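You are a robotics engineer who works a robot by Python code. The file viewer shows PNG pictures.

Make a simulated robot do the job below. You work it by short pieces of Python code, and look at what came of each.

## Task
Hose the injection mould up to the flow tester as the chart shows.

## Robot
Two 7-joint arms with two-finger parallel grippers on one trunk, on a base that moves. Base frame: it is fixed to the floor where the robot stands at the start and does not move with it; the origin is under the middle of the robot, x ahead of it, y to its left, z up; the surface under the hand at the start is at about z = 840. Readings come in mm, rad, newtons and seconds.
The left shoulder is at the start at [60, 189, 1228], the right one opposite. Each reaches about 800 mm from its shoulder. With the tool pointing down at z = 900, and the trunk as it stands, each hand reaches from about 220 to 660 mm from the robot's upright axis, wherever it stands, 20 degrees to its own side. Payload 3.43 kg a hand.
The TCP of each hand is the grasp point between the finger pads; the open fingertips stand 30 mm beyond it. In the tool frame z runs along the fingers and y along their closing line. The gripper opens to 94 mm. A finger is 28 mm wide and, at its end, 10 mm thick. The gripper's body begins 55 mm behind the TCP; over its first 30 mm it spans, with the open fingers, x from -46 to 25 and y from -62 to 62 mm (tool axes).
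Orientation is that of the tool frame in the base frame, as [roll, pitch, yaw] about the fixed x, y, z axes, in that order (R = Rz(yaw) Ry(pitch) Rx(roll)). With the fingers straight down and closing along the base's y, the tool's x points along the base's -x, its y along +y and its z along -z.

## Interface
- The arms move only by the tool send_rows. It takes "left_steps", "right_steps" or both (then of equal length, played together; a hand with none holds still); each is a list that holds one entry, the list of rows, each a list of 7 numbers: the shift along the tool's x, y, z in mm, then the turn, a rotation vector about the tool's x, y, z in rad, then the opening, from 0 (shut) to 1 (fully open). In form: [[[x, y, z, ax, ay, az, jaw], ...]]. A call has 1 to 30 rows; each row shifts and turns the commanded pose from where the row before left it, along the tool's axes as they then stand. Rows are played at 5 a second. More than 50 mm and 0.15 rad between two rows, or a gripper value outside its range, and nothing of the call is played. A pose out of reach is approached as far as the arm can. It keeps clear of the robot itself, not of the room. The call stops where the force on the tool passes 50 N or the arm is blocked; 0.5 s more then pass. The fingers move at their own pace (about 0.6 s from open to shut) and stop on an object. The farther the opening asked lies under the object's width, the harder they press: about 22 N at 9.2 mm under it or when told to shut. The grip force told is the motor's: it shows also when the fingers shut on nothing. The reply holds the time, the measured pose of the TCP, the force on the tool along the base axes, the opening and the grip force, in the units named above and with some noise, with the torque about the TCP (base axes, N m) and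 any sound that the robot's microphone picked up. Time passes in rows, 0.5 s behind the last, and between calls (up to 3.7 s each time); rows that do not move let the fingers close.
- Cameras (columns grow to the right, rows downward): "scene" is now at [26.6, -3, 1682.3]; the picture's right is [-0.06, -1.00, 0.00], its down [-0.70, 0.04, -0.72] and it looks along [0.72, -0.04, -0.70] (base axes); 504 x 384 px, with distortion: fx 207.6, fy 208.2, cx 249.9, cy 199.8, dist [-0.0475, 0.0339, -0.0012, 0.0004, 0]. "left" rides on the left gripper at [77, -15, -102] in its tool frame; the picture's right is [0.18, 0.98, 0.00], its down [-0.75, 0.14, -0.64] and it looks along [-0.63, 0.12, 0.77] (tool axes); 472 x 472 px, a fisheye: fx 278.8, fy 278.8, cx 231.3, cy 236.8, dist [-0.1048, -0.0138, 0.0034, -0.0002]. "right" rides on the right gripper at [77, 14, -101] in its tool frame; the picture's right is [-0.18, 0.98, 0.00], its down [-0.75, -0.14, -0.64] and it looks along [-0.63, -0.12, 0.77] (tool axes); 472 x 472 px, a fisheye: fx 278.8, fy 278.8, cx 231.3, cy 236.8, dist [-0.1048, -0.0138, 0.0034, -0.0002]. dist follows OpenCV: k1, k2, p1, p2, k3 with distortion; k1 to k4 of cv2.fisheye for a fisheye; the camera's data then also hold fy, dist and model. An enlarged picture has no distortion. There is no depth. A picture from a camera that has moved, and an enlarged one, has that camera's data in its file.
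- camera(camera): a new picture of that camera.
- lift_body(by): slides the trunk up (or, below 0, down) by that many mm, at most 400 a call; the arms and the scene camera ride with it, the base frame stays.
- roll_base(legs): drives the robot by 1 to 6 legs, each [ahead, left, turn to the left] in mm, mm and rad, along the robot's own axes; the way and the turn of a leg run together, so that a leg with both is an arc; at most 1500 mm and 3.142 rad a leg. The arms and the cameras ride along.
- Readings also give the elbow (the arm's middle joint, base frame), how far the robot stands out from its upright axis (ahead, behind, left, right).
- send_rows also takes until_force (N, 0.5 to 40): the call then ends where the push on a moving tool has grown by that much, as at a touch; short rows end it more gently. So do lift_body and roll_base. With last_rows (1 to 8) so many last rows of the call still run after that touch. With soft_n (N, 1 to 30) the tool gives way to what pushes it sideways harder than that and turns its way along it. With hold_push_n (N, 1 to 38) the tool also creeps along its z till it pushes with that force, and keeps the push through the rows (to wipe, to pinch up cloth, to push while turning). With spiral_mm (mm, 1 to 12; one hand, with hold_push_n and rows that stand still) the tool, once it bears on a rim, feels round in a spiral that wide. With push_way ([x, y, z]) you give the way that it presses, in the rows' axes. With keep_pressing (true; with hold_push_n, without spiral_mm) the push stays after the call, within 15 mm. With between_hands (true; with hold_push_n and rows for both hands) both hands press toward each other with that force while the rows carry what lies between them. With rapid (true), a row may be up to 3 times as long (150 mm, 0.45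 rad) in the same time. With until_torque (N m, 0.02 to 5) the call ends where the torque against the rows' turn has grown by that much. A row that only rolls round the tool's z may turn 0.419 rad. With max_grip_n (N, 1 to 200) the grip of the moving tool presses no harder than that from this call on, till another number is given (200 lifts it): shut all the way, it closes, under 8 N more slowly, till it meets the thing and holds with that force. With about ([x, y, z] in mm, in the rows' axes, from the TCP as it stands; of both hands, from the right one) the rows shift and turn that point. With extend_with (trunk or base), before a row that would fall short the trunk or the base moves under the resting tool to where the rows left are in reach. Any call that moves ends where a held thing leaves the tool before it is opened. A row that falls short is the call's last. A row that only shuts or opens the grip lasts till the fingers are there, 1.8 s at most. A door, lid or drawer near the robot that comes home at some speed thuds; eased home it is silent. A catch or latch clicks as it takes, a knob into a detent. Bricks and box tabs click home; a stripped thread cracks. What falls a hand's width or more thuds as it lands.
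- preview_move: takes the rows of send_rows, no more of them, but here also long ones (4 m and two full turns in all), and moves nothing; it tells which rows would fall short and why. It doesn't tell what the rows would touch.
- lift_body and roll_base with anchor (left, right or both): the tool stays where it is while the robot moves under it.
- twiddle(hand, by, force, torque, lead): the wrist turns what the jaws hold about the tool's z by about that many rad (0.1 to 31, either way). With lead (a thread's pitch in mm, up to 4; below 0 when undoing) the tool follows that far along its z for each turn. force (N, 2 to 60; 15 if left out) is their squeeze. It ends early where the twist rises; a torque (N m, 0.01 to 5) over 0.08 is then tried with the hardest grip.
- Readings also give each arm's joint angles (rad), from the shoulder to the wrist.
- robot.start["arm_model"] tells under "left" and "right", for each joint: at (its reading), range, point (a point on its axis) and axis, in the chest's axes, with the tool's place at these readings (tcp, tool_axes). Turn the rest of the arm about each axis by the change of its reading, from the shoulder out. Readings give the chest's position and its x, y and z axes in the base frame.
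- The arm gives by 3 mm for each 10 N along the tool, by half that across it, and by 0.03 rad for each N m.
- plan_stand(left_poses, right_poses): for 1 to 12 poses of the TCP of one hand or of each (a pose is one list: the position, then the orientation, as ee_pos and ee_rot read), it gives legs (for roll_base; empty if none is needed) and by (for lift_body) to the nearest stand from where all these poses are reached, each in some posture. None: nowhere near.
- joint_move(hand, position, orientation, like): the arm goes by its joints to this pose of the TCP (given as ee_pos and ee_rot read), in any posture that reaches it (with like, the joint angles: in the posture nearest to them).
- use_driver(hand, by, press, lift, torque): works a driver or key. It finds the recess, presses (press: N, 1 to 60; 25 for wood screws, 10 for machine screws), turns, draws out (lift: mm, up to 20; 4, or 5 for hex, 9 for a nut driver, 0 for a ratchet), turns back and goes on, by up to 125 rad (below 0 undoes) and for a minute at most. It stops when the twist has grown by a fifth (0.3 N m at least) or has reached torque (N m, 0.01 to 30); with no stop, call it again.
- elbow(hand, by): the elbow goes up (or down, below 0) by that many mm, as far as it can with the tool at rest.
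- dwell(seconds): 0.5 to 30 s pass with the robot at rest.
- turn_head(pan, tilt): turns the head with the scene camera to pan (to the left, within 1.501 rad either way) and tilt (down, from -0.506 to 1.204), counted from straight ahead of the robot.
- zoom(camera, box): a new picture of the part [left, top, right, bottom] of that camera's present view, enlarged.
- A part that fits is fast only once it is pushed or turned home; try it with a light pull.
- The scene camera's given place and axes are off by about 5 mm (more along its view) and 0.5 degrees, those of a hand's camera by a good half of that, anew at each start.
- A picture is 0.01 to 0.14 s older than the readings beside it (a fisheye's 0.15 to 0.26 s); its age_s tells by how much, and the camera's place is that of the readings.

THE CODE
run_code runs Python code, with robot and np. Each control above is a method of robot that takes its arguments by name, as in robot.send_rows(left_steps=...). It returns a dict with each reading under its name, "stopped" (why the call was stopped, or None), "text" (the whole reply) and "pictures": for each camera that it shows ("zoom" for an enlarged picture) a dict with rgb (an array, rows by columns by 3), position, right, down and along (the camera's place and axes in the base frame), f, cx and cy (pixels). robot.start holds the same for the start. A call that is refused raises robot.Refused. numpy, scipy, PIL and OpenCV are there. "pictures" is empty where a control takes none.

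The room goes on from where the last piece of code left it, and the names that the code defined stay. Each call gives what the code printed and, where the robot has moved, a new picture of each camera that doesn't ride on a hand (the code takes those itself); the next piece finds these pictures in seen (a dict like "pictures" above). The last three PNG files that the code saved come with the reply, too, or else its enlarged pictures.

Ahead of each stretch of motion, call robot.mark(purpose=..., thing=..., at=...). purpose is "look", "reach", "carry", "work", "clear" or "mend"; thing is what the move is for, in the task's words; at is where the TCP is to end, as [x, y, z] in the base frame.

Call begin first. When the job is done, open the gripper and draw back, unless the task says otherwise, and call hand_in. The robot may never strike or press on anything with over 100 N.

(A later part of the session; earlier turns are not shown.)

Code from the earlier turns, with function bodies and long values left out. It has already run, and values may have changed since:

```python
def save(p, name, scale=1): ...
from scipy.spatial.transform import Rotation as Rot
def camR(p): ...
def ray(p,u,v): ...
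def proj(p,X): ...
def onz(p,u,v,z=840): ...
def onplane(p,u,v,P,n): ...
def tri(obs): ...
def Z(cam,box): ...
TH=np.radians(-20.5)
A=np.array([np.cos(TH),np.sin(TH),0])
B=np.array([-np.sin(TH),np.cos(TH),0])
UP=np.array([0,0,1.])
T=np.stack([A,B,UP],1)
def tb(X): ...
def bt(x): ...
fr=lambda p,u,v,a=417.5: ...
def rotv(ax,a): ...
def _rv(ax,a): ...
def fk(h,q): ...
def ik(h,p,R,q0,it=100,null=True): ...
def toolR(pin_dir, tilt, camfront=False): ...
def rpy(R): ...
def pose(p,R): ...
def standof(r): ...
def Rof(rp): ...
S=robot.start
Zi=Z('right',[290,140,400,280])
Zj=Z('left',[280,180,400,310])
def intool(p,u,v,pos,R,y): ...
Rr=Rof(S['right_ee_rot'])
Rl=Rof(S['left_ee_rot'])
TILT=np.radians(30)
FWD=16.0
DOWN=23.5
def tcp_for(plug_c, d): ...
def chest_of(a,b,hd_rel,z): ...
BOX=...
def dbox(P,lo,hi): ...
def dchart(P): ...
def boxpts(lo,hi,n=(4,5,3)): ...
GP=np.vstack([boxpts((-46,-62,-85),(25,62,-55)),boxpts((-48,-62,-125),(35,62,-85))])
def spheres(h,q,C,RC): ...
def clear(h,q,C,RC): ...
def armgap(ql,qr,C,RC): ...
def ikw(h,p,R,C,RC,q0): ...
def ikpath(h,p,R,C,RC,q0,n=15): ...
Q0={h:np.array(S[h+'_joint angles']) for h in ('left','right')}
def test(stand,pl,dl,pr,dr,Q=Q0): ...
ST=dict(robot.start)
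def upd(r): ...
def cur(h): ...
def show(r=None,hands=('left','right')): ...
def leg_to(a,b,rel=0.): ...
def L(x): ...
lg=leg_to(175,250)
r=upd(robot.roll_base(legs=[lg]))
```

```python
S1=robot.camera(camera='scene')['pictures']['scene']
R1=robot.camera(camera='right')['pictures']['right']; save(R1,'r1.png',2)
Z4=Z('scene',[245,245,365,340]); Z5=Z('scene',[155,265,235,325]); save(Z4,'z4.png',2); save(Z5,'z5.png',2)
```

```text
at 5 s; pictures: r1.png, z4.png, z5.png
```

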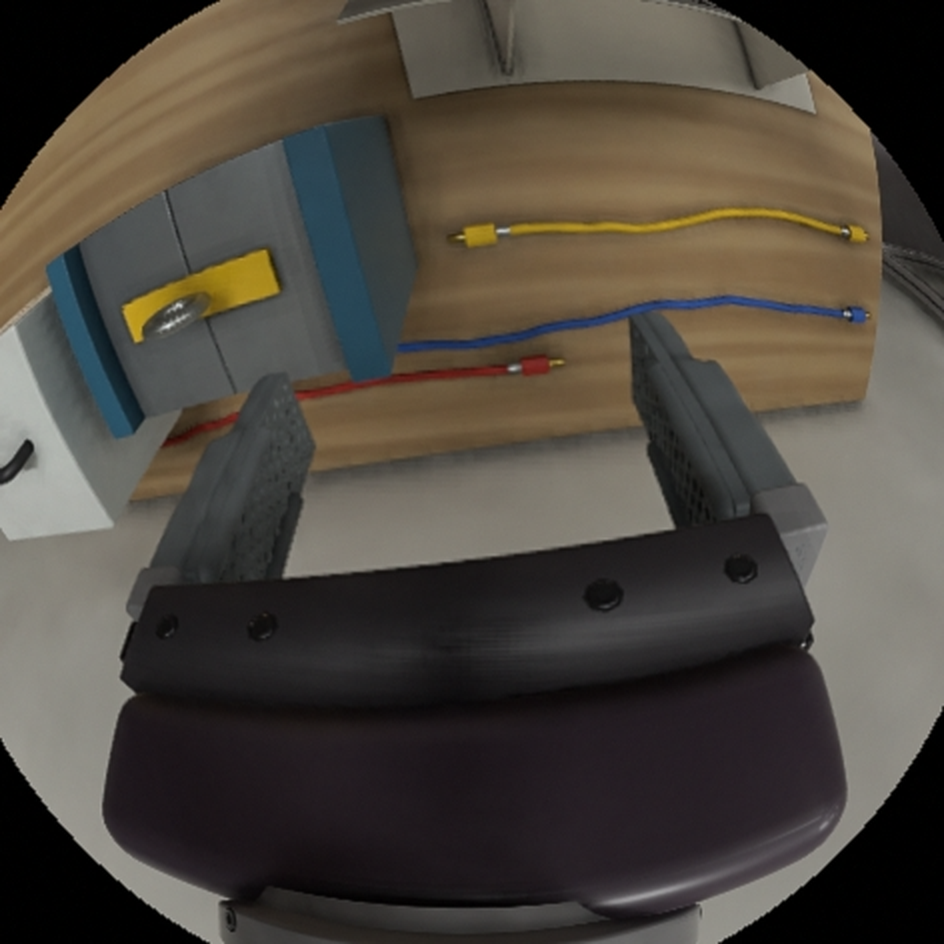

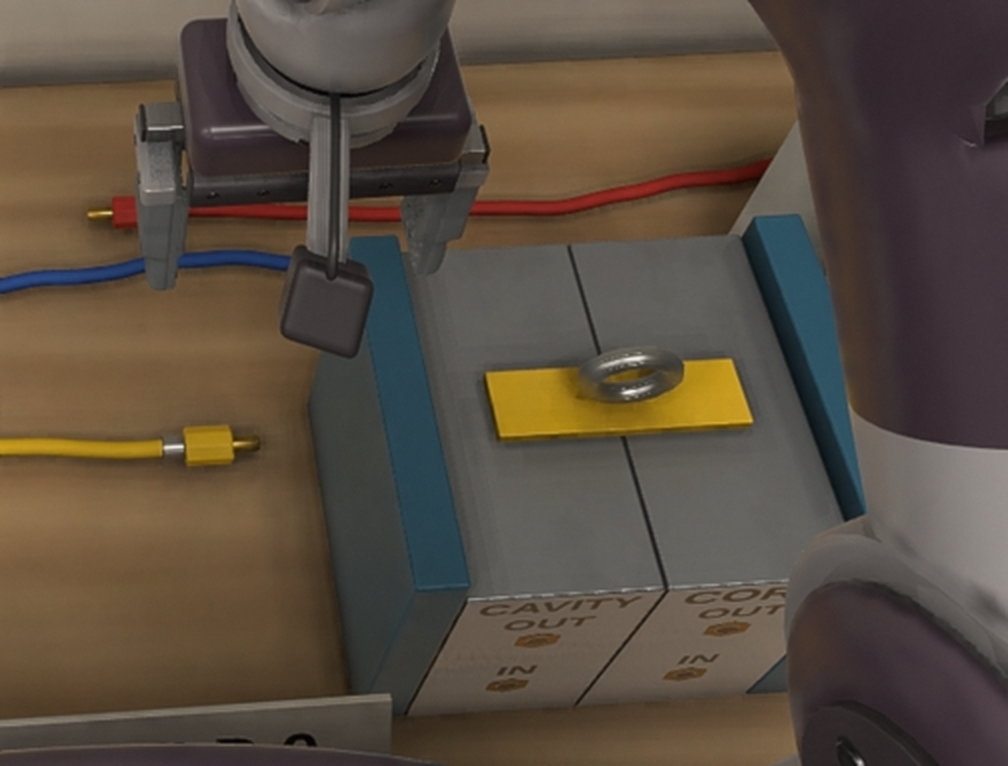

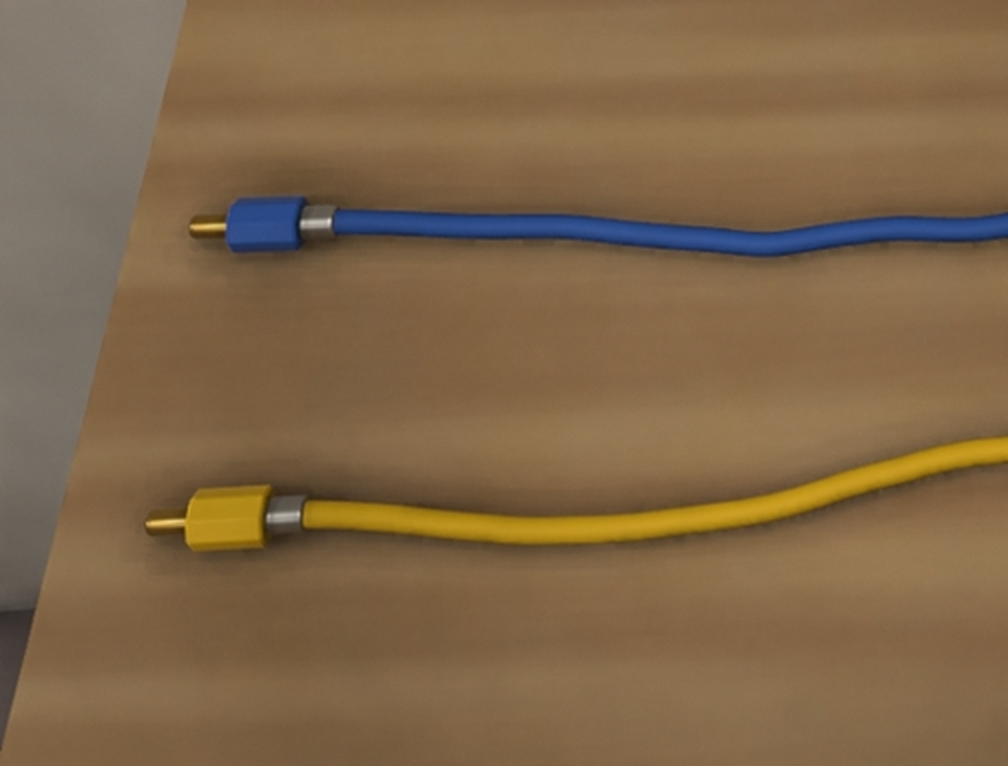

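```python
def h2(p,pts,z,s=2.): return [tb(onz(p,u/s-0.25*(s==2),v/s-0.25*(s==2),z)) for u,v in pts]
print('R1 mould base',h2(R1,[(386,116),(416,268)],840))
print('R1 tester base back-left',h2(R1,[(182,410)],840))
print('R1 table back',h2(R1,[(140,497),(320,472),(620,428),(866,398)],840))
print('R1 chart base',h2(R1,[(413,97),(815,112)],840))
print('R1 yellow',h2(R1,[(448,238),(464,237),(495,234),(511,231),(842,232),(857,234),(868,236)],851))
print('R1 blue',h2(R1,[(400,347),(470,343),(560,327),(700,302),(843,314),(857,315),(870,317)],846))
print('R1 red',h2(R1,[(565,362),(549,365),(521,368),(506,370)],851),h2(R1,[(400,376),(300,394),(230,422),(168,441)],846))
print('Z5 blue',h2(Z5,[(189,227),(229,225),(301,222),(335,221)],851))
print('Z5 yellow',h2(Z5,[(145,523),(188,519),(267,515),(304,513)],851))
print('Z4 yellow',h2(Z4,[(261,443),(232,444),(185,447),(162,447)],851), 'red',h2(Z4,[(87,215),(114,213)],851),h2(Z4,[(550,208),(680,181),(765,168)],846))
def t2(p,a,q,b): 
    X,e=tri([(p,a[0]/2-.25,a[1]/2-.25),(q,b[0]/2-.25,b[1]/2-.25)]); return tb(X),e
print('mould top back-left',t2(R1,(392,376),Z4,(350,238)),'front-left',t2(R1,(325,127),Z4,(417,587)),'back-right',t2(R1,(117,438),Z4,(800,215)), 'eye',t2(R1,(175,315),Z4,(631,374)))
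print('tester top', [tb(onplane(R1,u/2,v/2,B*-175,B)) for u,v in [(112,526),(12,330)]])
print('Z4 ports',[fr(Z4,u/2-.25,v/2-.25,412) for u,v in [(538,640),(507,685),(727,629),(685,674)]], h2(Z4,[(408,714),(578,706),(747,693)],840))
print('chart top',t2(R1,(338,21),Z4,(391,696)))
```

```text
R1 mould base [array([419.89,  83.4 , 840.  ]), array([577.48,  78.06, 840.  ])]
R1 tester base back-left [array([ 672.32, -233.34,  840.  ])]
R1 table back [array([ 788.43, -385.66,  840.  ]), array([795.65, -89.45, 840.  ]), array([794.46, 259.75, 840.  ]), array([794.28, 639.26, 840.  ])]
R1 chart base [array([406.13, 110.  , 840.  ]), array([404.49, 532.53, 840.  ])]
R1 yellow [array([550.63, 113.66, 851.  ]), array([552.28, 127.71, 851.  ]), array([553.97, 155.15, 851.  ]), array([553.19, 169.6 , 851.  ]), array([554.42, 548.1 , 851.  ]), array([553.55, 576.11, 851.  ]), array([553.3 , 598.14, 851.  ])]
R1 blue [array([654.05,  45.57, 846.  ]), array([662.74, 113.36, 846.  ]), array([659.08, 202.16, 846.  ]), array([645.36, 351.2 , 846.  ]), array([662.99, 559.56, 846.  ]), array([663.81, 586.95, 846.  ]), array([665.93, 614.47, 846.  ])]
R1 red [array([696.03, 202.78, 851.  ]), array([697.08, 186.47, 851.  ]), array([696.16, 158.43, 851.  ]), array([696.01, 143.45, 851.  ])] [array([686.29,  37.75, 846.  ]), array([684.61, -72.85, 846.  ]), array([ 700.26, -170.84,  846.  ]), array([ 706.17, -273.01,  846.  ])]
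Z5 blue [array([652.  , 612.07, 851.  ]), array([651.94, 596.76, 851.  ]), array([651.58, 569.12, 851.  ]), array([651.25, 556.02, 851.  ])]
Z5 yellow [array([544.05, 603.74, 851.  ]), array([544.55, 588.7 , 851.  ]), array([544.33, 560.74, 851.  ]), array([544.28, 547.63, 851.  ])]
Z4 yellow [array([542.92, 114.5 , 851.  ]), array([543.3 , 131.15, 851.  ]), array([543.17, 158.19, 851.  ]), array([543.9 , 171.31, 851.  ])] red [array([685.82, 204.75, 851.  ]), array([686.2 , 187.58, 851.  ])] [array([676.62, -90.89, 846.  ]), array([ 690.18, -179.84,  846.  ]), array([ 696.03, -238.05,  846.  ])]
mould top back-left (array([ 516.48,  107.63, 1159.66]), [1.0, 1.0]) front-left (array([ 418.37,   75.74, 1022.43]), [1.6, 1.6]) back-right (array([ 573.41, -148.67, 1044.42]), [3.4, 3.4]) eye (array([ 494.38,  -34.71, 1058.38]), [3.3, 3.3])
tester top [array([ 634.41, -175.  , 1081.17]), array([ 443.71, -175.  , 1082.14])]
Z4 ports [array([412.  ,   9.34, 950.03]), array([412.  ,   9.  , 871.21]), array([412.  , -82.82, 948.05]), array([412.  , -83.6 , 869.95])] [array([408.9 ,  55.89, 840.  ]), array([407.48, -33.43, 840.  ]), array([ 408.3 , -123.59,  840.  ])]
chart top (array([ 362.18,  108.84, 1090.74]), [1.3, 1.3])
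at 5 s; pictures: none, as the robot has not moved
```

```python
from scipy.interpolate import PchipInterpolator, CubicSpline
JAW={'left':1.0,'right':1.0}
def curve(h,wps,start=None):
    # wps: list of (pos base, R or None, jaw or None); returns f(s), length in row units
    p0,R0_=start if start is not None else cur(h)
    P=[p0];RR=[R0_];J=[JAW[h]]
    for p,R,j in wps:
        P.append(P[-1] if p is None else np.array(p,float)); RR.append(RR[-1] if R is None else R); J.append(J[-1] if j is None else j)
    W=[np.zeros(3)]+[Rot.from_matrix(R@R0_.T).as_rotvec() for R in RR[1:]]
    d=[max(np.linalg.norm(P[i+1]-P[i])/50,Rot.from_matrix(RR[i].T@RR[i+1]).magnitude()/0.15,1e-3) for i in range(len(wps))]
    s=np.r_[0,np.cumsum(d)]; tot=s[-1]; s/=tot
    f=PchipInterpolator(s,np.c_[np.array(P)@T,np.array(W),J],axis=0)
    def g(u):
        v=f(u); return T@v[:3],Rot.from_rotvec(v[3:6]).as_matrix()@R0_,float(np.clip(v[6],0,1))
    return g,tot
def ease(n,k=0.25):
    u=(np.arange(n)+0.5)/n; v=np.minimum(1,np.minimum(u,1-u)/k+0.08); return np.r_[0,np.cumsum(v)/v.sum()]
def torows(ps):
    return [L(np.r_[a[1].T@(b[0]-a[0]),Rot.from_matrix(a[1].T@b[1]).as_rotvec(),b[2]]) for a,b in zip(ps[:-1],ps[1:])]
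def plan(left=None,right=None,n=None,speed=0.8):
    cs={h:curve(h,w) for h,w in (('left',left),('right',right)) if w}
    n0=n or max(3,int(np.ceil(max(c[1] for c in cs.values())/speed/0.78)))
    while True:
        ps={h:[c[0](u) for u in ease(n0)] for h,c in cs.items()}; rows={h:torows(p) for h,p in ps.items()}
        if all(np.linalg.norm(r[:3])<49 and np.linalg.norm(r[3:6])<0.147 for h in rows for r in rows[h]): return rows,ps
        n0+=1
def check(ps,verbose=True):
    C=np.array(ST['chest position']); RC=np.array(ST['chest axes']).T
    q={h:np.array(ST[h+'_joint angles']) for h in ('left','right')}; best={h:{} for h in ps}; gap=(1e9,); em={h:0 for h in ps}
    n=len(next(iter(ps.values())))
    for i in range(n):
        for h in ps:
            q[h],e=ikw(h,ps[h][i][0],ps[h][i][1],C,RC,q[h]); em[h]=max(em[h],e)
            for k,v in clear(h,q[h],C,RC).items():
                if k not in best[h] or v[0]<best[h][k][0]: best[h][k]=v+(i,)
        gap=min(gap,armgap(q['left'],q['right'],C,RC)+(i,))
    for h in ps: print(h,'n',n-1,'ikerr',round(em[h],1),'q',q[h],{k:v for k,v in best[h].items() if v[0]<70})
    print('gap',gap)
def preview(rows):
    r=robot.preview_move(**{h+'_steps':[v] for h,v in rows.items()}); print('preview:',r['text'])
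def run(rows,**kw):
    n=len(next(iter(rows.values()))); assert n<=30,n
    r=upd(robot.send_rows(**{h+'_steps':[v] for h,v in rows.items()},**kw))
    for h,v in rows.items(): JAW[h]=v[-1][6]
    show(r); return r
RL=toolR(B,TILT); RR_=toolR(-B,TILT); RA=toolR(A,TILT)
hl=tcp_for(bt((658,584,851)),B)-RL[:,2]*65
rows,ps=plan(left=[(bt((640,590,1040)),Rot.from_rotvec(0.72*Rot.from_matrix(RL@cur('left')[1].T).as_rotvec()).as_matrix()@cur('left')[1],0.65),(hl,RL,0.5)],
             right=[(bt((630,140,1130)),Rot.from_rotvec(0.7*Rot.from_matrix(RR_@cur('right')[1].T).as_rotvec()).as_matrix()@cur('right')[1],0.7),(bt((660,110,1010)),RR_,0.55)])
check(ps); preview(rows)
```

```text
left n 18 ikerr 0.2 q [-0.02  1.22  0.72  0.78 -0.94  0.67  2.42] {}
right n 18 ikerr 0.2 q [-0.33  1.09  0.49  1.09 -0.72  0.8   2.5 ] {'mould': (55, 'body', 18)}
gap (128, 'L4', 'cam', 18)
preview: every row is in reach
at 5 s; pictures: scene
```

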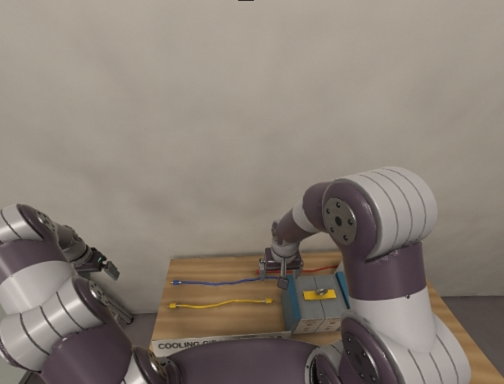

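```python
robot.mark(purpose='reach',thing='blue hose plugs',at=L(hl))
r=run(rows)
def pic(c): return robot.camera(camera=c)['pictures'][c]
L2=pic('left'); R2=pic('right'); save(L2,'l2.png',2); save(R2,'r2.png',2)
```

```text
stopped: None | t 10.0
  > left joints allow a turn about the tool's z of: [5.585, -0.698]
  > right joints allow a turn about the tool's z of: [0.524, -5.585]
left abz [656.86 535.23 932.7 ] zax [ 0.01  0.5  -0.87] F [ 0.07 -0.19  0.4 ] w 47.0 g 0.0 q [-0.02  1.18  0.79  0.74 -0.95  0.67  2.42]
right abz [ 656.99  110.27 1010.1 ] zax [ 0.   -0.5  -0.87] F [ 0.42 -0.27  0.1 ] w 52.2 g 0.0 q [-0.34  1.06  0.54  1.09 -0.73  0.79  2.52]
stand [170.25 251.66] 0.2 chest z 1377.6
at 10 s; pictures: scene, l2.png, r2.png
```

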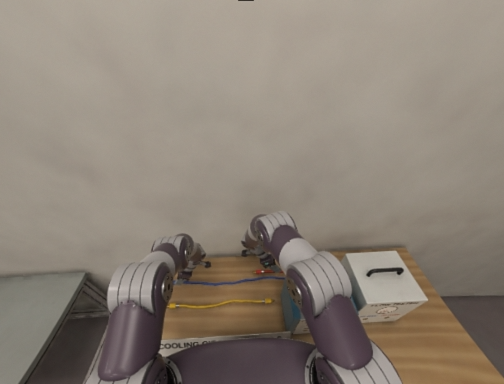

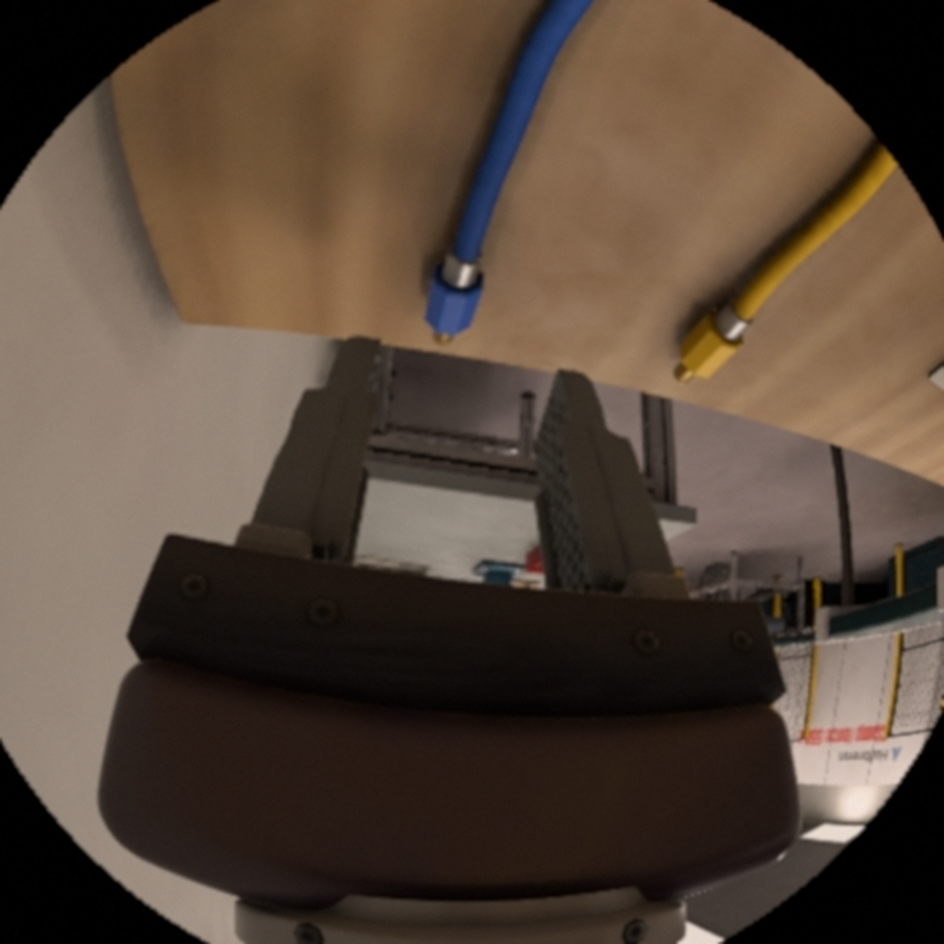

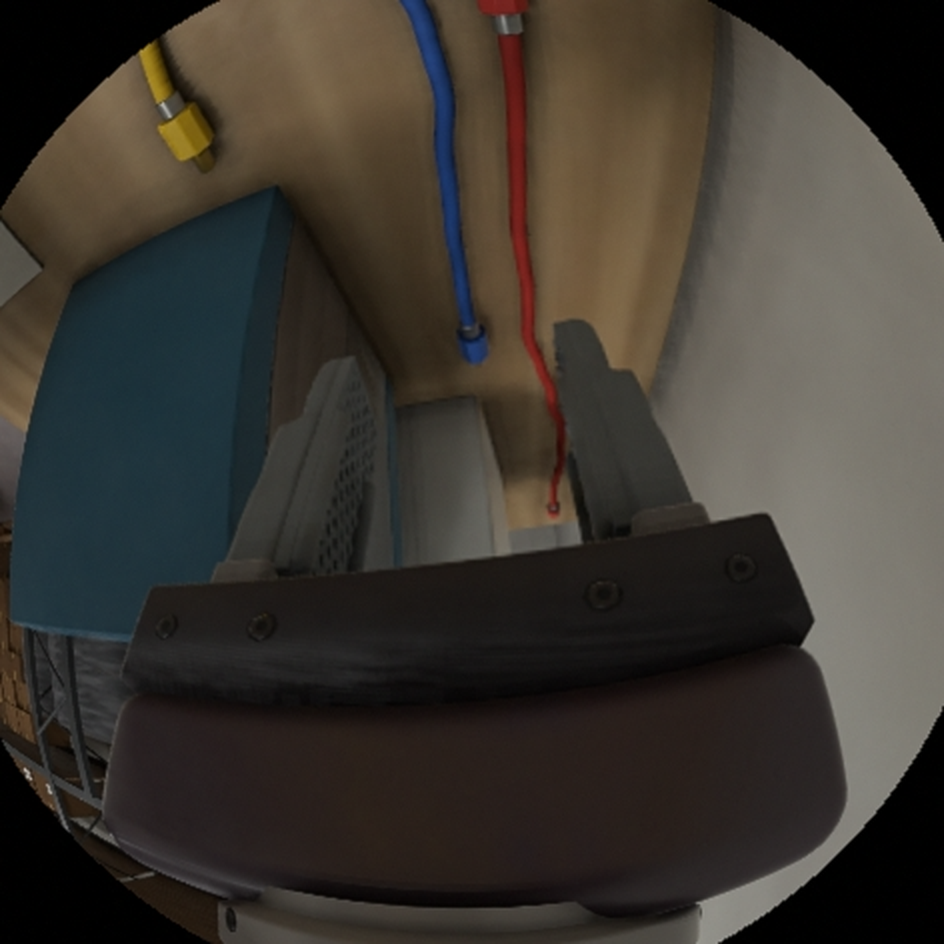

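```python
print('blue R',h2(R2,[(470,326),(474,345),(478,364)],851))
print('red',h2(R2,[(510,30),(517,200),(528,335),(548,385),(560,440)],846),h2(R2,[(553,509)],851))
print('mould base',h2(R2,[(277,186),(394,378),(76,284)],840),'tester',h2(R2,[(480,396),(510,500)],840))
print('yellow R',h2(R2,[(208,168),(187,132),(168,104)],851))
print('table edge',h2(R2,[(715,100),(690,280),(530,527)],840))
print('blue L',h2(L2,[(462,268),(455,302),(443,340)],851),'yellow L',h2(L2,[(735,322),(710,347),(681,378)],851))
Z6=Z('right',[205,135,295,225]); Z7=Z('left',[190,110,270,190]); Z8=Z('right',[245,215,305,275])
```

```text
blue R [array([649.13, -65.44, 851.  ]), array([648.45, -88.52, 851.  ]), array([ 647.73, -114.06,  851.  ])]
red [array([697.64, 145.27, 846.  ]), array([689.09,  36.01, 846.  ]), array([686.05, -93.55, 846.  ]), array([ 698.16, -170.29,  846.  ]), array([ 708.17, -288.69,  846.  ])] [array([ 699.17, -519.82,  851.  ])]
mould base [array([574.74,  78.3 , 840.  ]), array([ 580.97, -131.69,  840.  ]), array([418.63,  77.44, 840.  ])] tester [array([ 641.21, -183.4 ,  840.  ]), array([ 642.51, -485.03,  840.  ])]
yellow R [array([553.4 , 113.79, 851.  ]), array([554.02, 141.14, 851.  ]), array([553.16, 163.51, 851.  ])]
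table edge [array([796.96, 102.28, 840.  ]), array([802.23, -55.36, 840.  ]), array([ 662.77, -646.38,  840.  ])]
blue L [array([659.57, 563.98, 851.  ]), array([658.97, 584.67, 851.  ]), array([659.98, 612.34, 851.  ])] yellow L [array([551.57, 554.3 , 851.  ]), array([552.13, 574.94, 851.  ]), array([551.71, 603.23, 851.  ])]
at 10 s; pictures: 069_zoom.png, 070_zoom.png, 071_zoom.png
```

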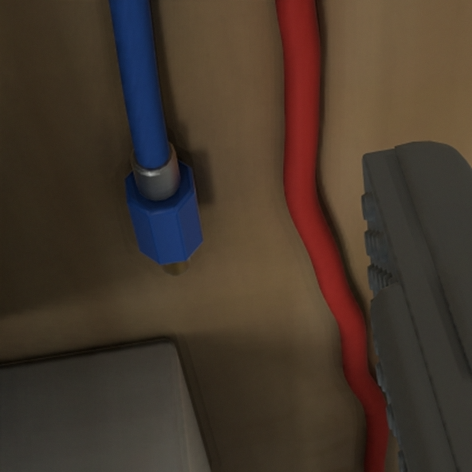

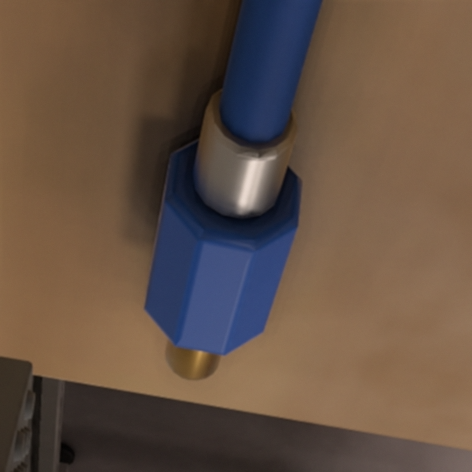

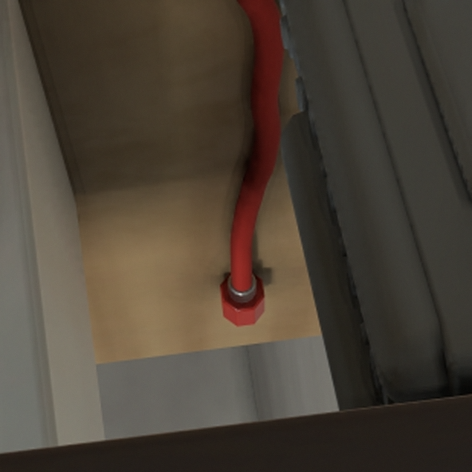

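```python
save(Z7,'a.png',2); save(Z6,'b.png',2)
print('L top',h2(Z7,[(203,243),(250,250),(180,346),(222,353)],862,1))
print('L shoulders',h2(Z7,[(164,198),(299,220),(145,307),(264,331)],855.6,1))
print('L low',h2(Z7,[(170,153),(302,180)],846.4,1))
print('R top',h2(Z6,[(149,213),(178,209),(162,265),(185,261)],862,1))
print('R shoulders',h2(Z6,[(129,200),(197,194),(141,251),(202,243)],855.6,1))
```

```text
L top [array([662.8 , 568.06, 862.  ]), array([656.56, 567.71, 862.  ]), array([663.06, 591.79, 862.  ]), array([656.79, 591.68, 862.  ])]
L shoulders [array([668.69, 568.56, 855.6 ]), array([650.46, 567.85, 855.6 ]), array([668.95, 592.84, 855.6 ]), array([650.74, 593.46, 855.6 ])]
L low [array([668.75, 570.44, 846.4 ]), array([650.24, 570.71, 846.4 ])]
R top [array([645.97, -70.39, 862.  ]), array([653.64, -70.82, 862.  ]), array([645.71, -96.78, 862.  ]), array([652.28, -96.68, 862.  ])]
R shoulders [array([640.87, -72.42, 855.6 ]), array([658.91, -74.99, 855.6 ]), array([640.12, -98.  , 855.6 ]), array([657.54, -99.13, 855.6 ])]
at 10 s; pictures: a.png, b.png
```

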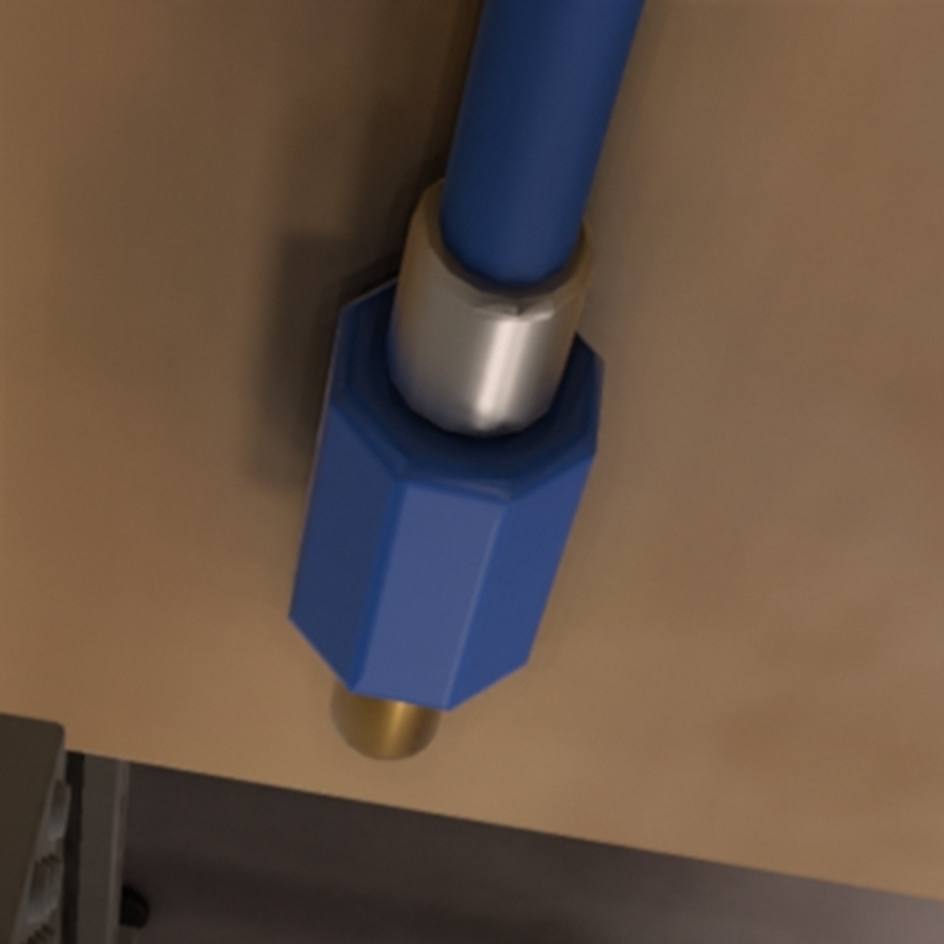

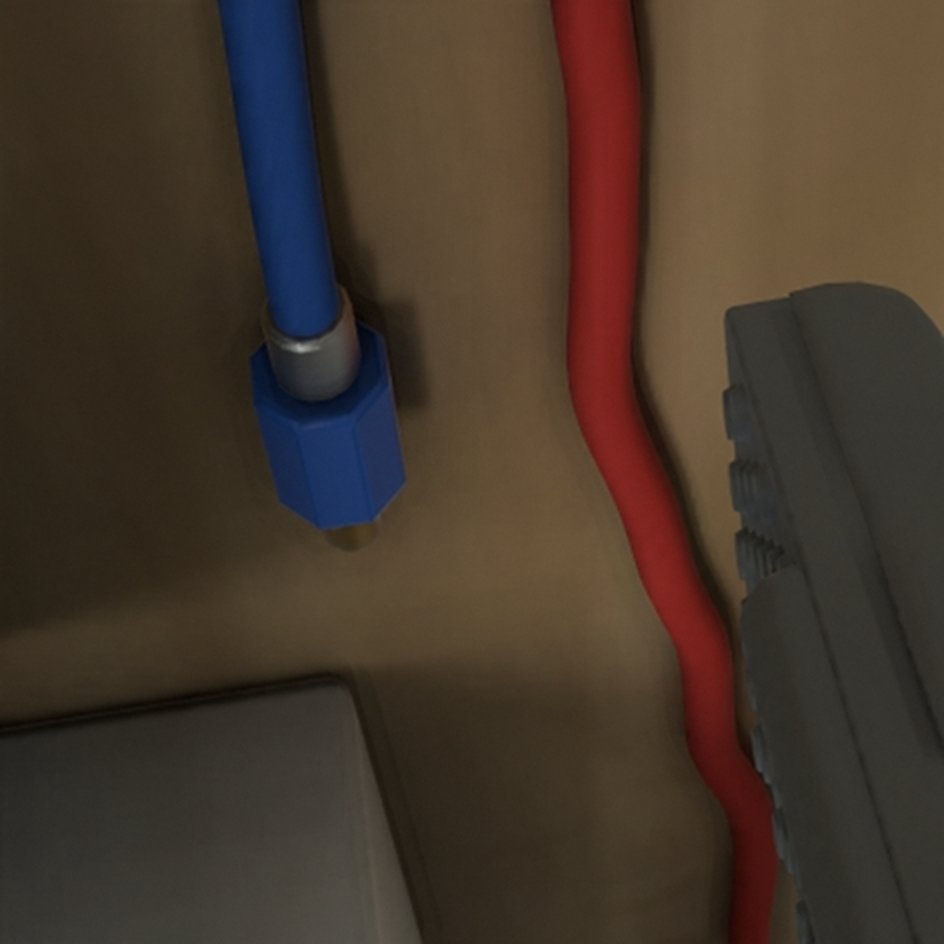

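```python
from scipy.optimize import least_squares
def octv(k,end,r=10.,Lb=25.):
    # plug axes: x along pin, y to its left, z up. k: 0 left low,1 left shoulder,2 top left,3 top right,4 right shoulder,5 right low
    an=np.radians([-22.5,22.5,67.5,112.5,157.5,202.5][k]); return np.array([end*Lb/2,r*np.cos(an),r*np.sin(an)])
def fit_table(p,obs,c0,yaw0,s=2.,r=None):
    def res(x):
        rr=x[4] if r is None else r
        R=_rv([0,0,1],TH+x[2]); c=bt((x[0],x[1],840+rr*np.cos(np.pi/8)))
        return np.concatenate([proj(p,c+R@octv(k,e,rr,x[3]))-(np.array(uv)+.5)/s+.5 for k,e,uv in obs])
    o=least_squares(res,[c0[0],c0[1],yaw0,25,10]); return o.x,np.degrees(o.x[2]),np.sqrt(np.mean(o.fun**2))
obsL=[(3,-1,(405,483)),(2,-1,(505,502)),(3,1,(355,690)),(2,1,(449,709)),(4,-1,(329,400)),(1,-1,(597,452)),(4,1,(289,615)),(1,1,(527,662)),(5,-1,(339,313)),(0,-1,(603,365))]
obsR=[(3,-1,(299,427)),(2,-1,(353,422)),(3,1,(320,528)),(2,1,(372,522)),(4,-1,(254,400)),(1,-1,(392,387)),(4,1,(280,500)),(1,1,(405,483)),(5,-1,(251,358)),(0,-1,(385,342))]
print(fit_table(Z7,obsL,(659,584),np.pi/2)); print(fit_table(Z6,obsR,(649,-88),-np.pi/2))
```

```text
(array([659.51, 584.46,   1.56,  24.66,   9.99]), np.float64(89.15047542421867), np.float64(1.16111182140491))
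(array([648.74, -89.96,  -1.61,  24.93,   9.78]), np.float64(-92.02080224512414), np.float64(1.1037229916160984))
at 10 s; pictures: none, as the robot has not moved
```

```python
FWD=15.; DOWN=24.8; ZP=849.2
gl=tcp_for(bt((659.5,584.5,ZP)),B); gr=tcp_for(bt((650,-90,ZP)),-B)
rows,ps=plan(left=[(gl,RL,0.45)],right=[(bt((658,10,975)),RR_,0.42),(gr-RR_[:,2]*45+A*2,RR_,0.38)],n=10)
check(ps)
robot.mark(purpose='reach',thing='blue hose plugs',at=L(gr))
r=run(rows)
L3=Z('left',[180,150,290,260]); R3=Z('right',[190,125,290,225]); save(L3,'a.png',2); save(R3,'b.png',2); R3f=pic('right'); save(R3f,'c.png',2)
```

```text
left n 10 ikerr 0.2 q [ 0.06  1.5   0.62  0.56 -0.95  0.66  2.33] {'table': (59, 'cam', 10)}
right n 10 ikerr 0.1 q [ 0.03  1.32  0.57  0.89 -1.05  0.61  2.5 ] {'mould': (10, 'body', 10), 'eye': (60, 'body', 10)}
gap (127, 'L4', 'cam', 0)
stopped: None | t 12.5
  > left joints allow a turn about the tool's z of: [5.411, -0.873]
  > right joints allow a turn about the tool's z of: [0.698, -5.585]
left abz [658.69 568.59 873.8 ] zax [-0.01  0.5  -0.87] F [ 1.16 -0.53 -0.1 ] w 42.6 g 0.0 q [ 0.06  1.48  0.64  0.56 -0.94  0.67  2.33]
right abz [651.87 -53.93 913.6 ] zax [-0.01 -0.5  -0.87] F [ 0.54 -0.01 -0.2 ] w 35.7 g 0.1 q [ 0.04  1.31  0.59  0.89 -1.04  0.62  2.48]
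stand [170.25 251.66] 0.2 chest z 1376.9
at 12 s; pictures: scene, a.png, b.png, c.png
```

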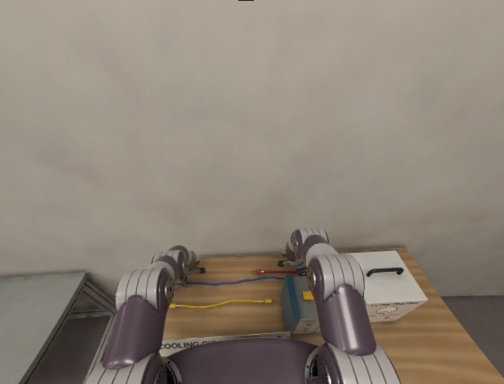

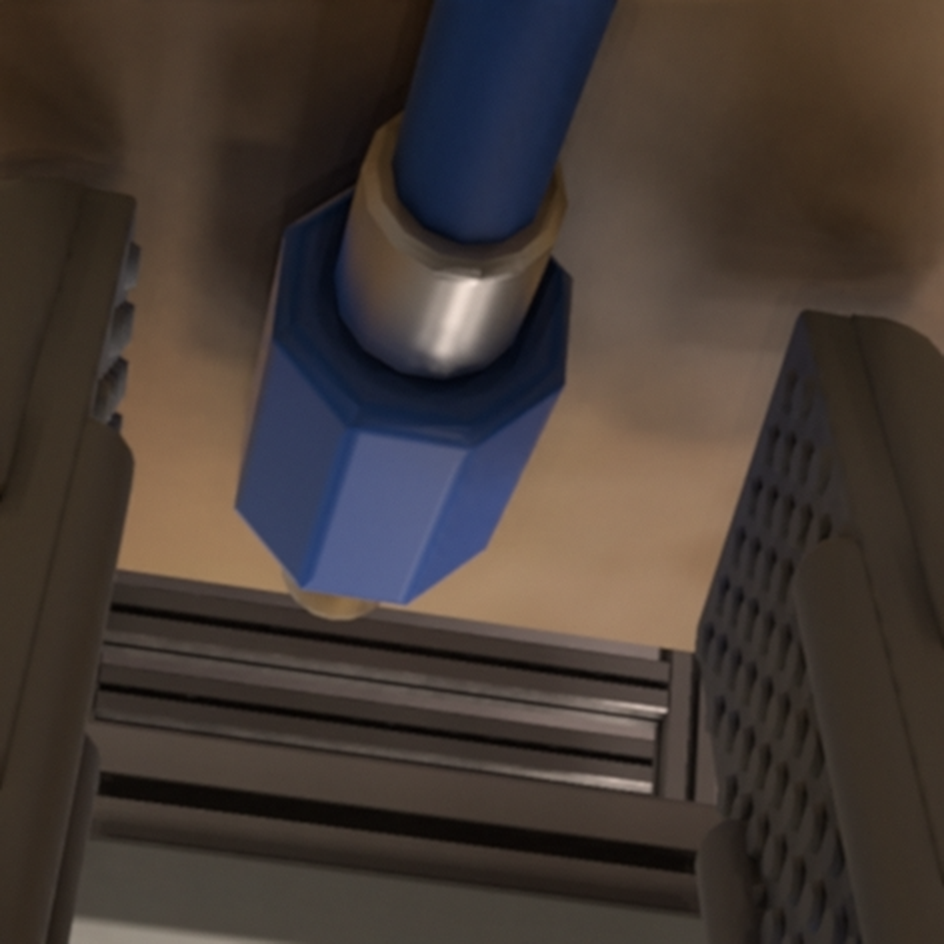

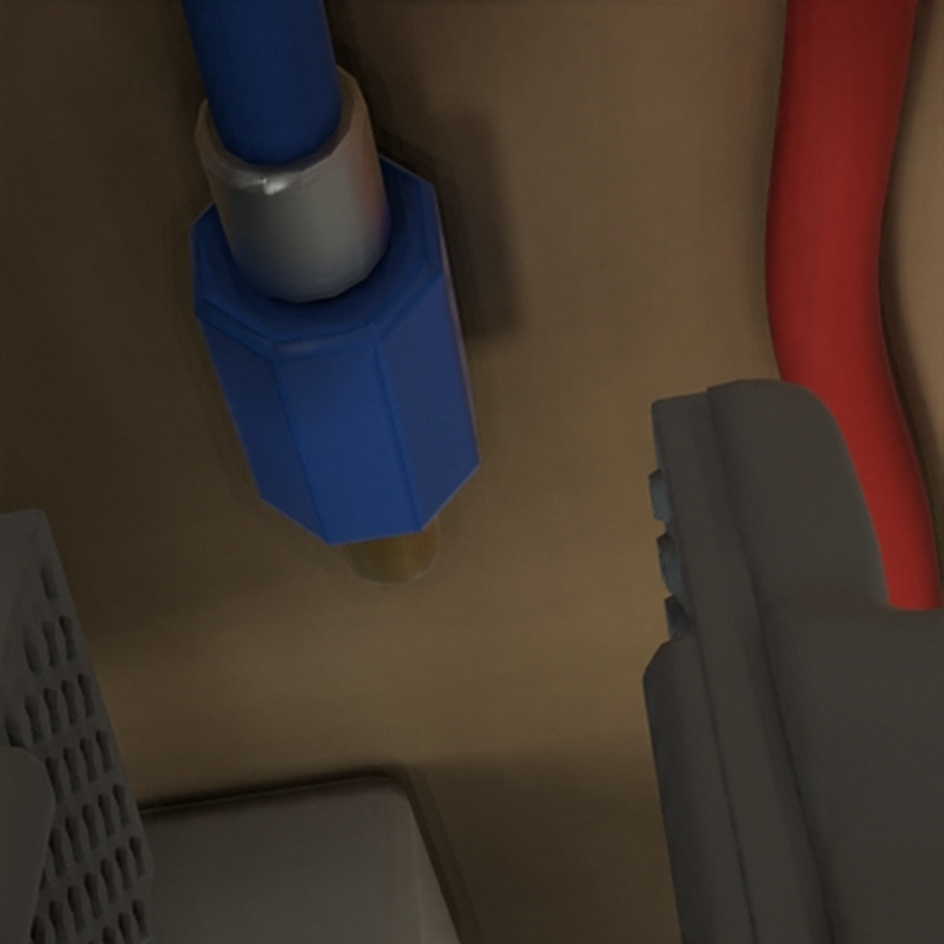

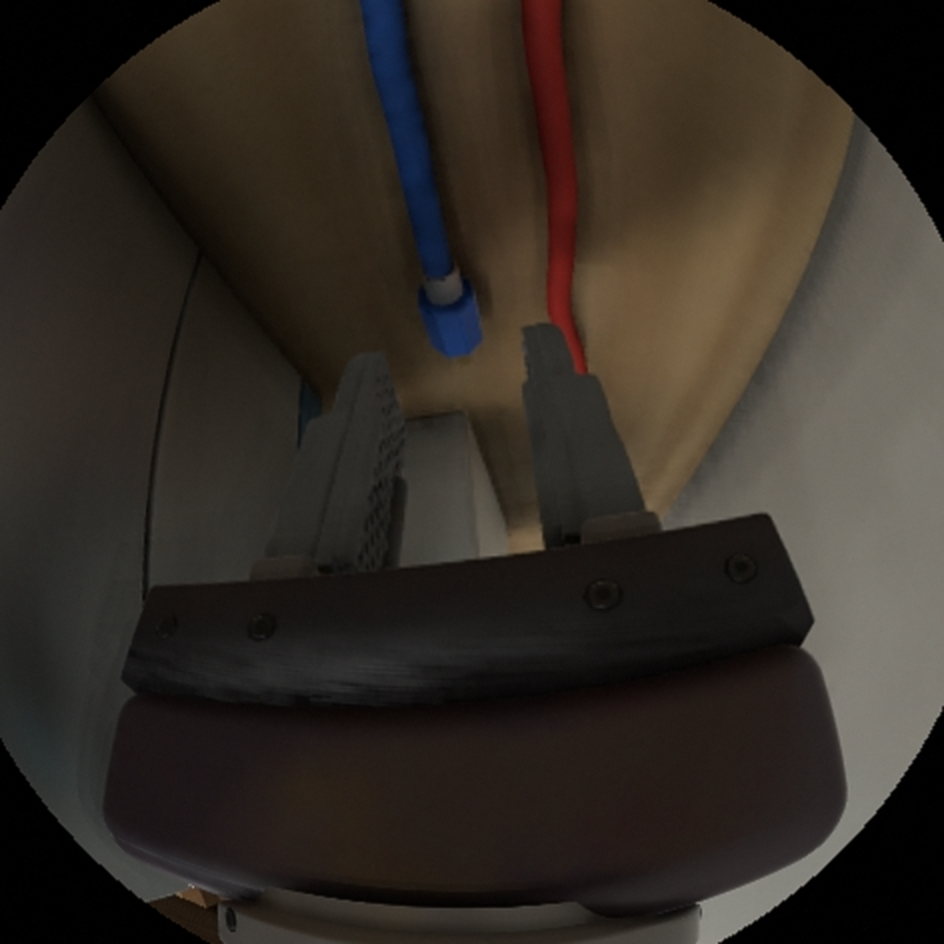

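```python
obsL3=[(3,-1,(352,430)),(2,-1,(470,449)),(3,1,(303,588)),(2,1,(406,603)),(4,-1,(273,342)),(1,-1,(565,385)),(4,1,(236,507)),(1,1,(487,546)),(5,-1,(284,234)),(0,-1,(572,279))]
obsR3=[(3,-1,(276,361)),(2,-1,(377,348)),(3,1,(331,544)),(2,1,(423,531)),(4,-1,(195,313)),(1,-1,(445,275)),(4,1,(261,496)),(1,1,(480,461)),(5,-1,(192,226)),(0,-1,(433,184))]
print(fit_table(L3,obsL3,(659,584),np.pi/2)); print(fit_table(R3,obsR3,(649,-88),-np.pi/2))
def fit_multi(views,c0,yaw0):
    def res(x):
        R=_rv([0,0,1],TH+x[3]); c=bt(x[:3])
        return np.concatenate([proj(p,c+R@octv(k,e,x[5],x[4]))-(np.array(uv)+.5)/2+.5 for p,obs in views for k,e,uv in obs])
    o=least_squares(res,[*c0,yaw0,25,10]); return o.x,np.sqrt(np.mean(o.fun**2))
print(fit_multi([(Z7,obsL),(L3,obsL3)],(659,584,849),np.pi/2)); print(fit_multi([(Z6,obsR),(R3,obsR3)],(649,-90,849),-np.pi/2))
# finger tips in tool axes
pl,Rl=cur('left'); pr,Rr=cur('right')
print('L tips',[intool(L3,u/2,v/2,pl,Rl,y) for u,v,y in [(136,198,-21.3),(803,312,21.3),(698,645,21.3)]])
print('R tips',[intool(R3,u/2,v/2,pr,Rr,y) for u,v,y in [(654,402,17.85),(42,511,-17.85),(153,870,-17.85)]])
```

```text
(array([662.22, 585.95,   1.56,  24.69,  10.14]), np.float64(89.16206763961631), np.float64(0.8240586831090067))
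(array([649.67, -87.9 ,  -1.59,  24.29,   9.9 ]), np.float64(-91.05747681707098), np.float64(0.8665248111931422))
(array([661.05, 584.3 , 849.89,   1.56,  24.48,  10.01]), np.float64(7.613473218743813))
(array([649.82, -85.02, 851.57,  -1.59,  24.03,   9.69]), np.float64(2.224004162004522))
L tips [array([ 21.73, -21.3 ,   4.82]), array([10.41, 21.3 , 26.89]), array([-16.81,  21.3 ,  26.05])]
R tips [array([ 47.16,  17.85, -39.17]), array([ 13.39, -17.85,  31.55]), array([-14.47, -17.85,  31.48])]
at 12 s; pictures: none, as the robot has not moved
```

```python
gl=tcp_for(bt((661.5,585.5,ZP)),B); gr=tcp_for(bt((650,-87.5,ZP)),-B)
rows,ps=plan(left=[(gl,RL,0.38)],right=[(gr,RR_,0.38)],n=5)
for h in rows: rows[h]+=[[0,0,0,0,0,0,0.38],[0,0,0,0,0,0,0.0],[0,0,0,0,0,0,0.0]]
r=run(rows)
L4=Z('left',[180,150,290,260]); R4=Z('right',[180,150,290,260]); save(L4,'a.png',2); save(R4,'b.png',2)
for i in range(3): p=pic('left'); print(p['position'],p['along']*100)
```

```text
stopped: None | t 14.7
  > left joints allow a turn about the tool's z of: [5.411, -0.873]
  > right joints allow a turn about the tool's z of: [0.873, -5.585]
left abz [662.99 571.37 874.2 ] zax [ 0.    0.5  -0.87] F [0.08 0.35 0.  ] w 17.9 g 21.7 q [ 0.06  1.48  0.63  0.56 -0.94  0.66  2.33]
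right abz [650.9 -71.9 874.7] zax [ 0.   -0.5  -0.86] F [-0.25 -0.2   1.  ] w 17.6 g 21.5 q [ 0.08  1.48  0.54  0.75 -1.07  0.61  2.47]
stand [170.25 251.66] 0.2 chest z 1376.9
[792.4 186.5 924.8] [ 21.55  91.16 -34.99]
[792.4 186.5 924.8] [ 21.55  91.16 -34.99]
[792.4 186.5 924.8] [ 21.55  91.16 -34.99]
at 15 s; pictures: scene, a.png, b.png
```

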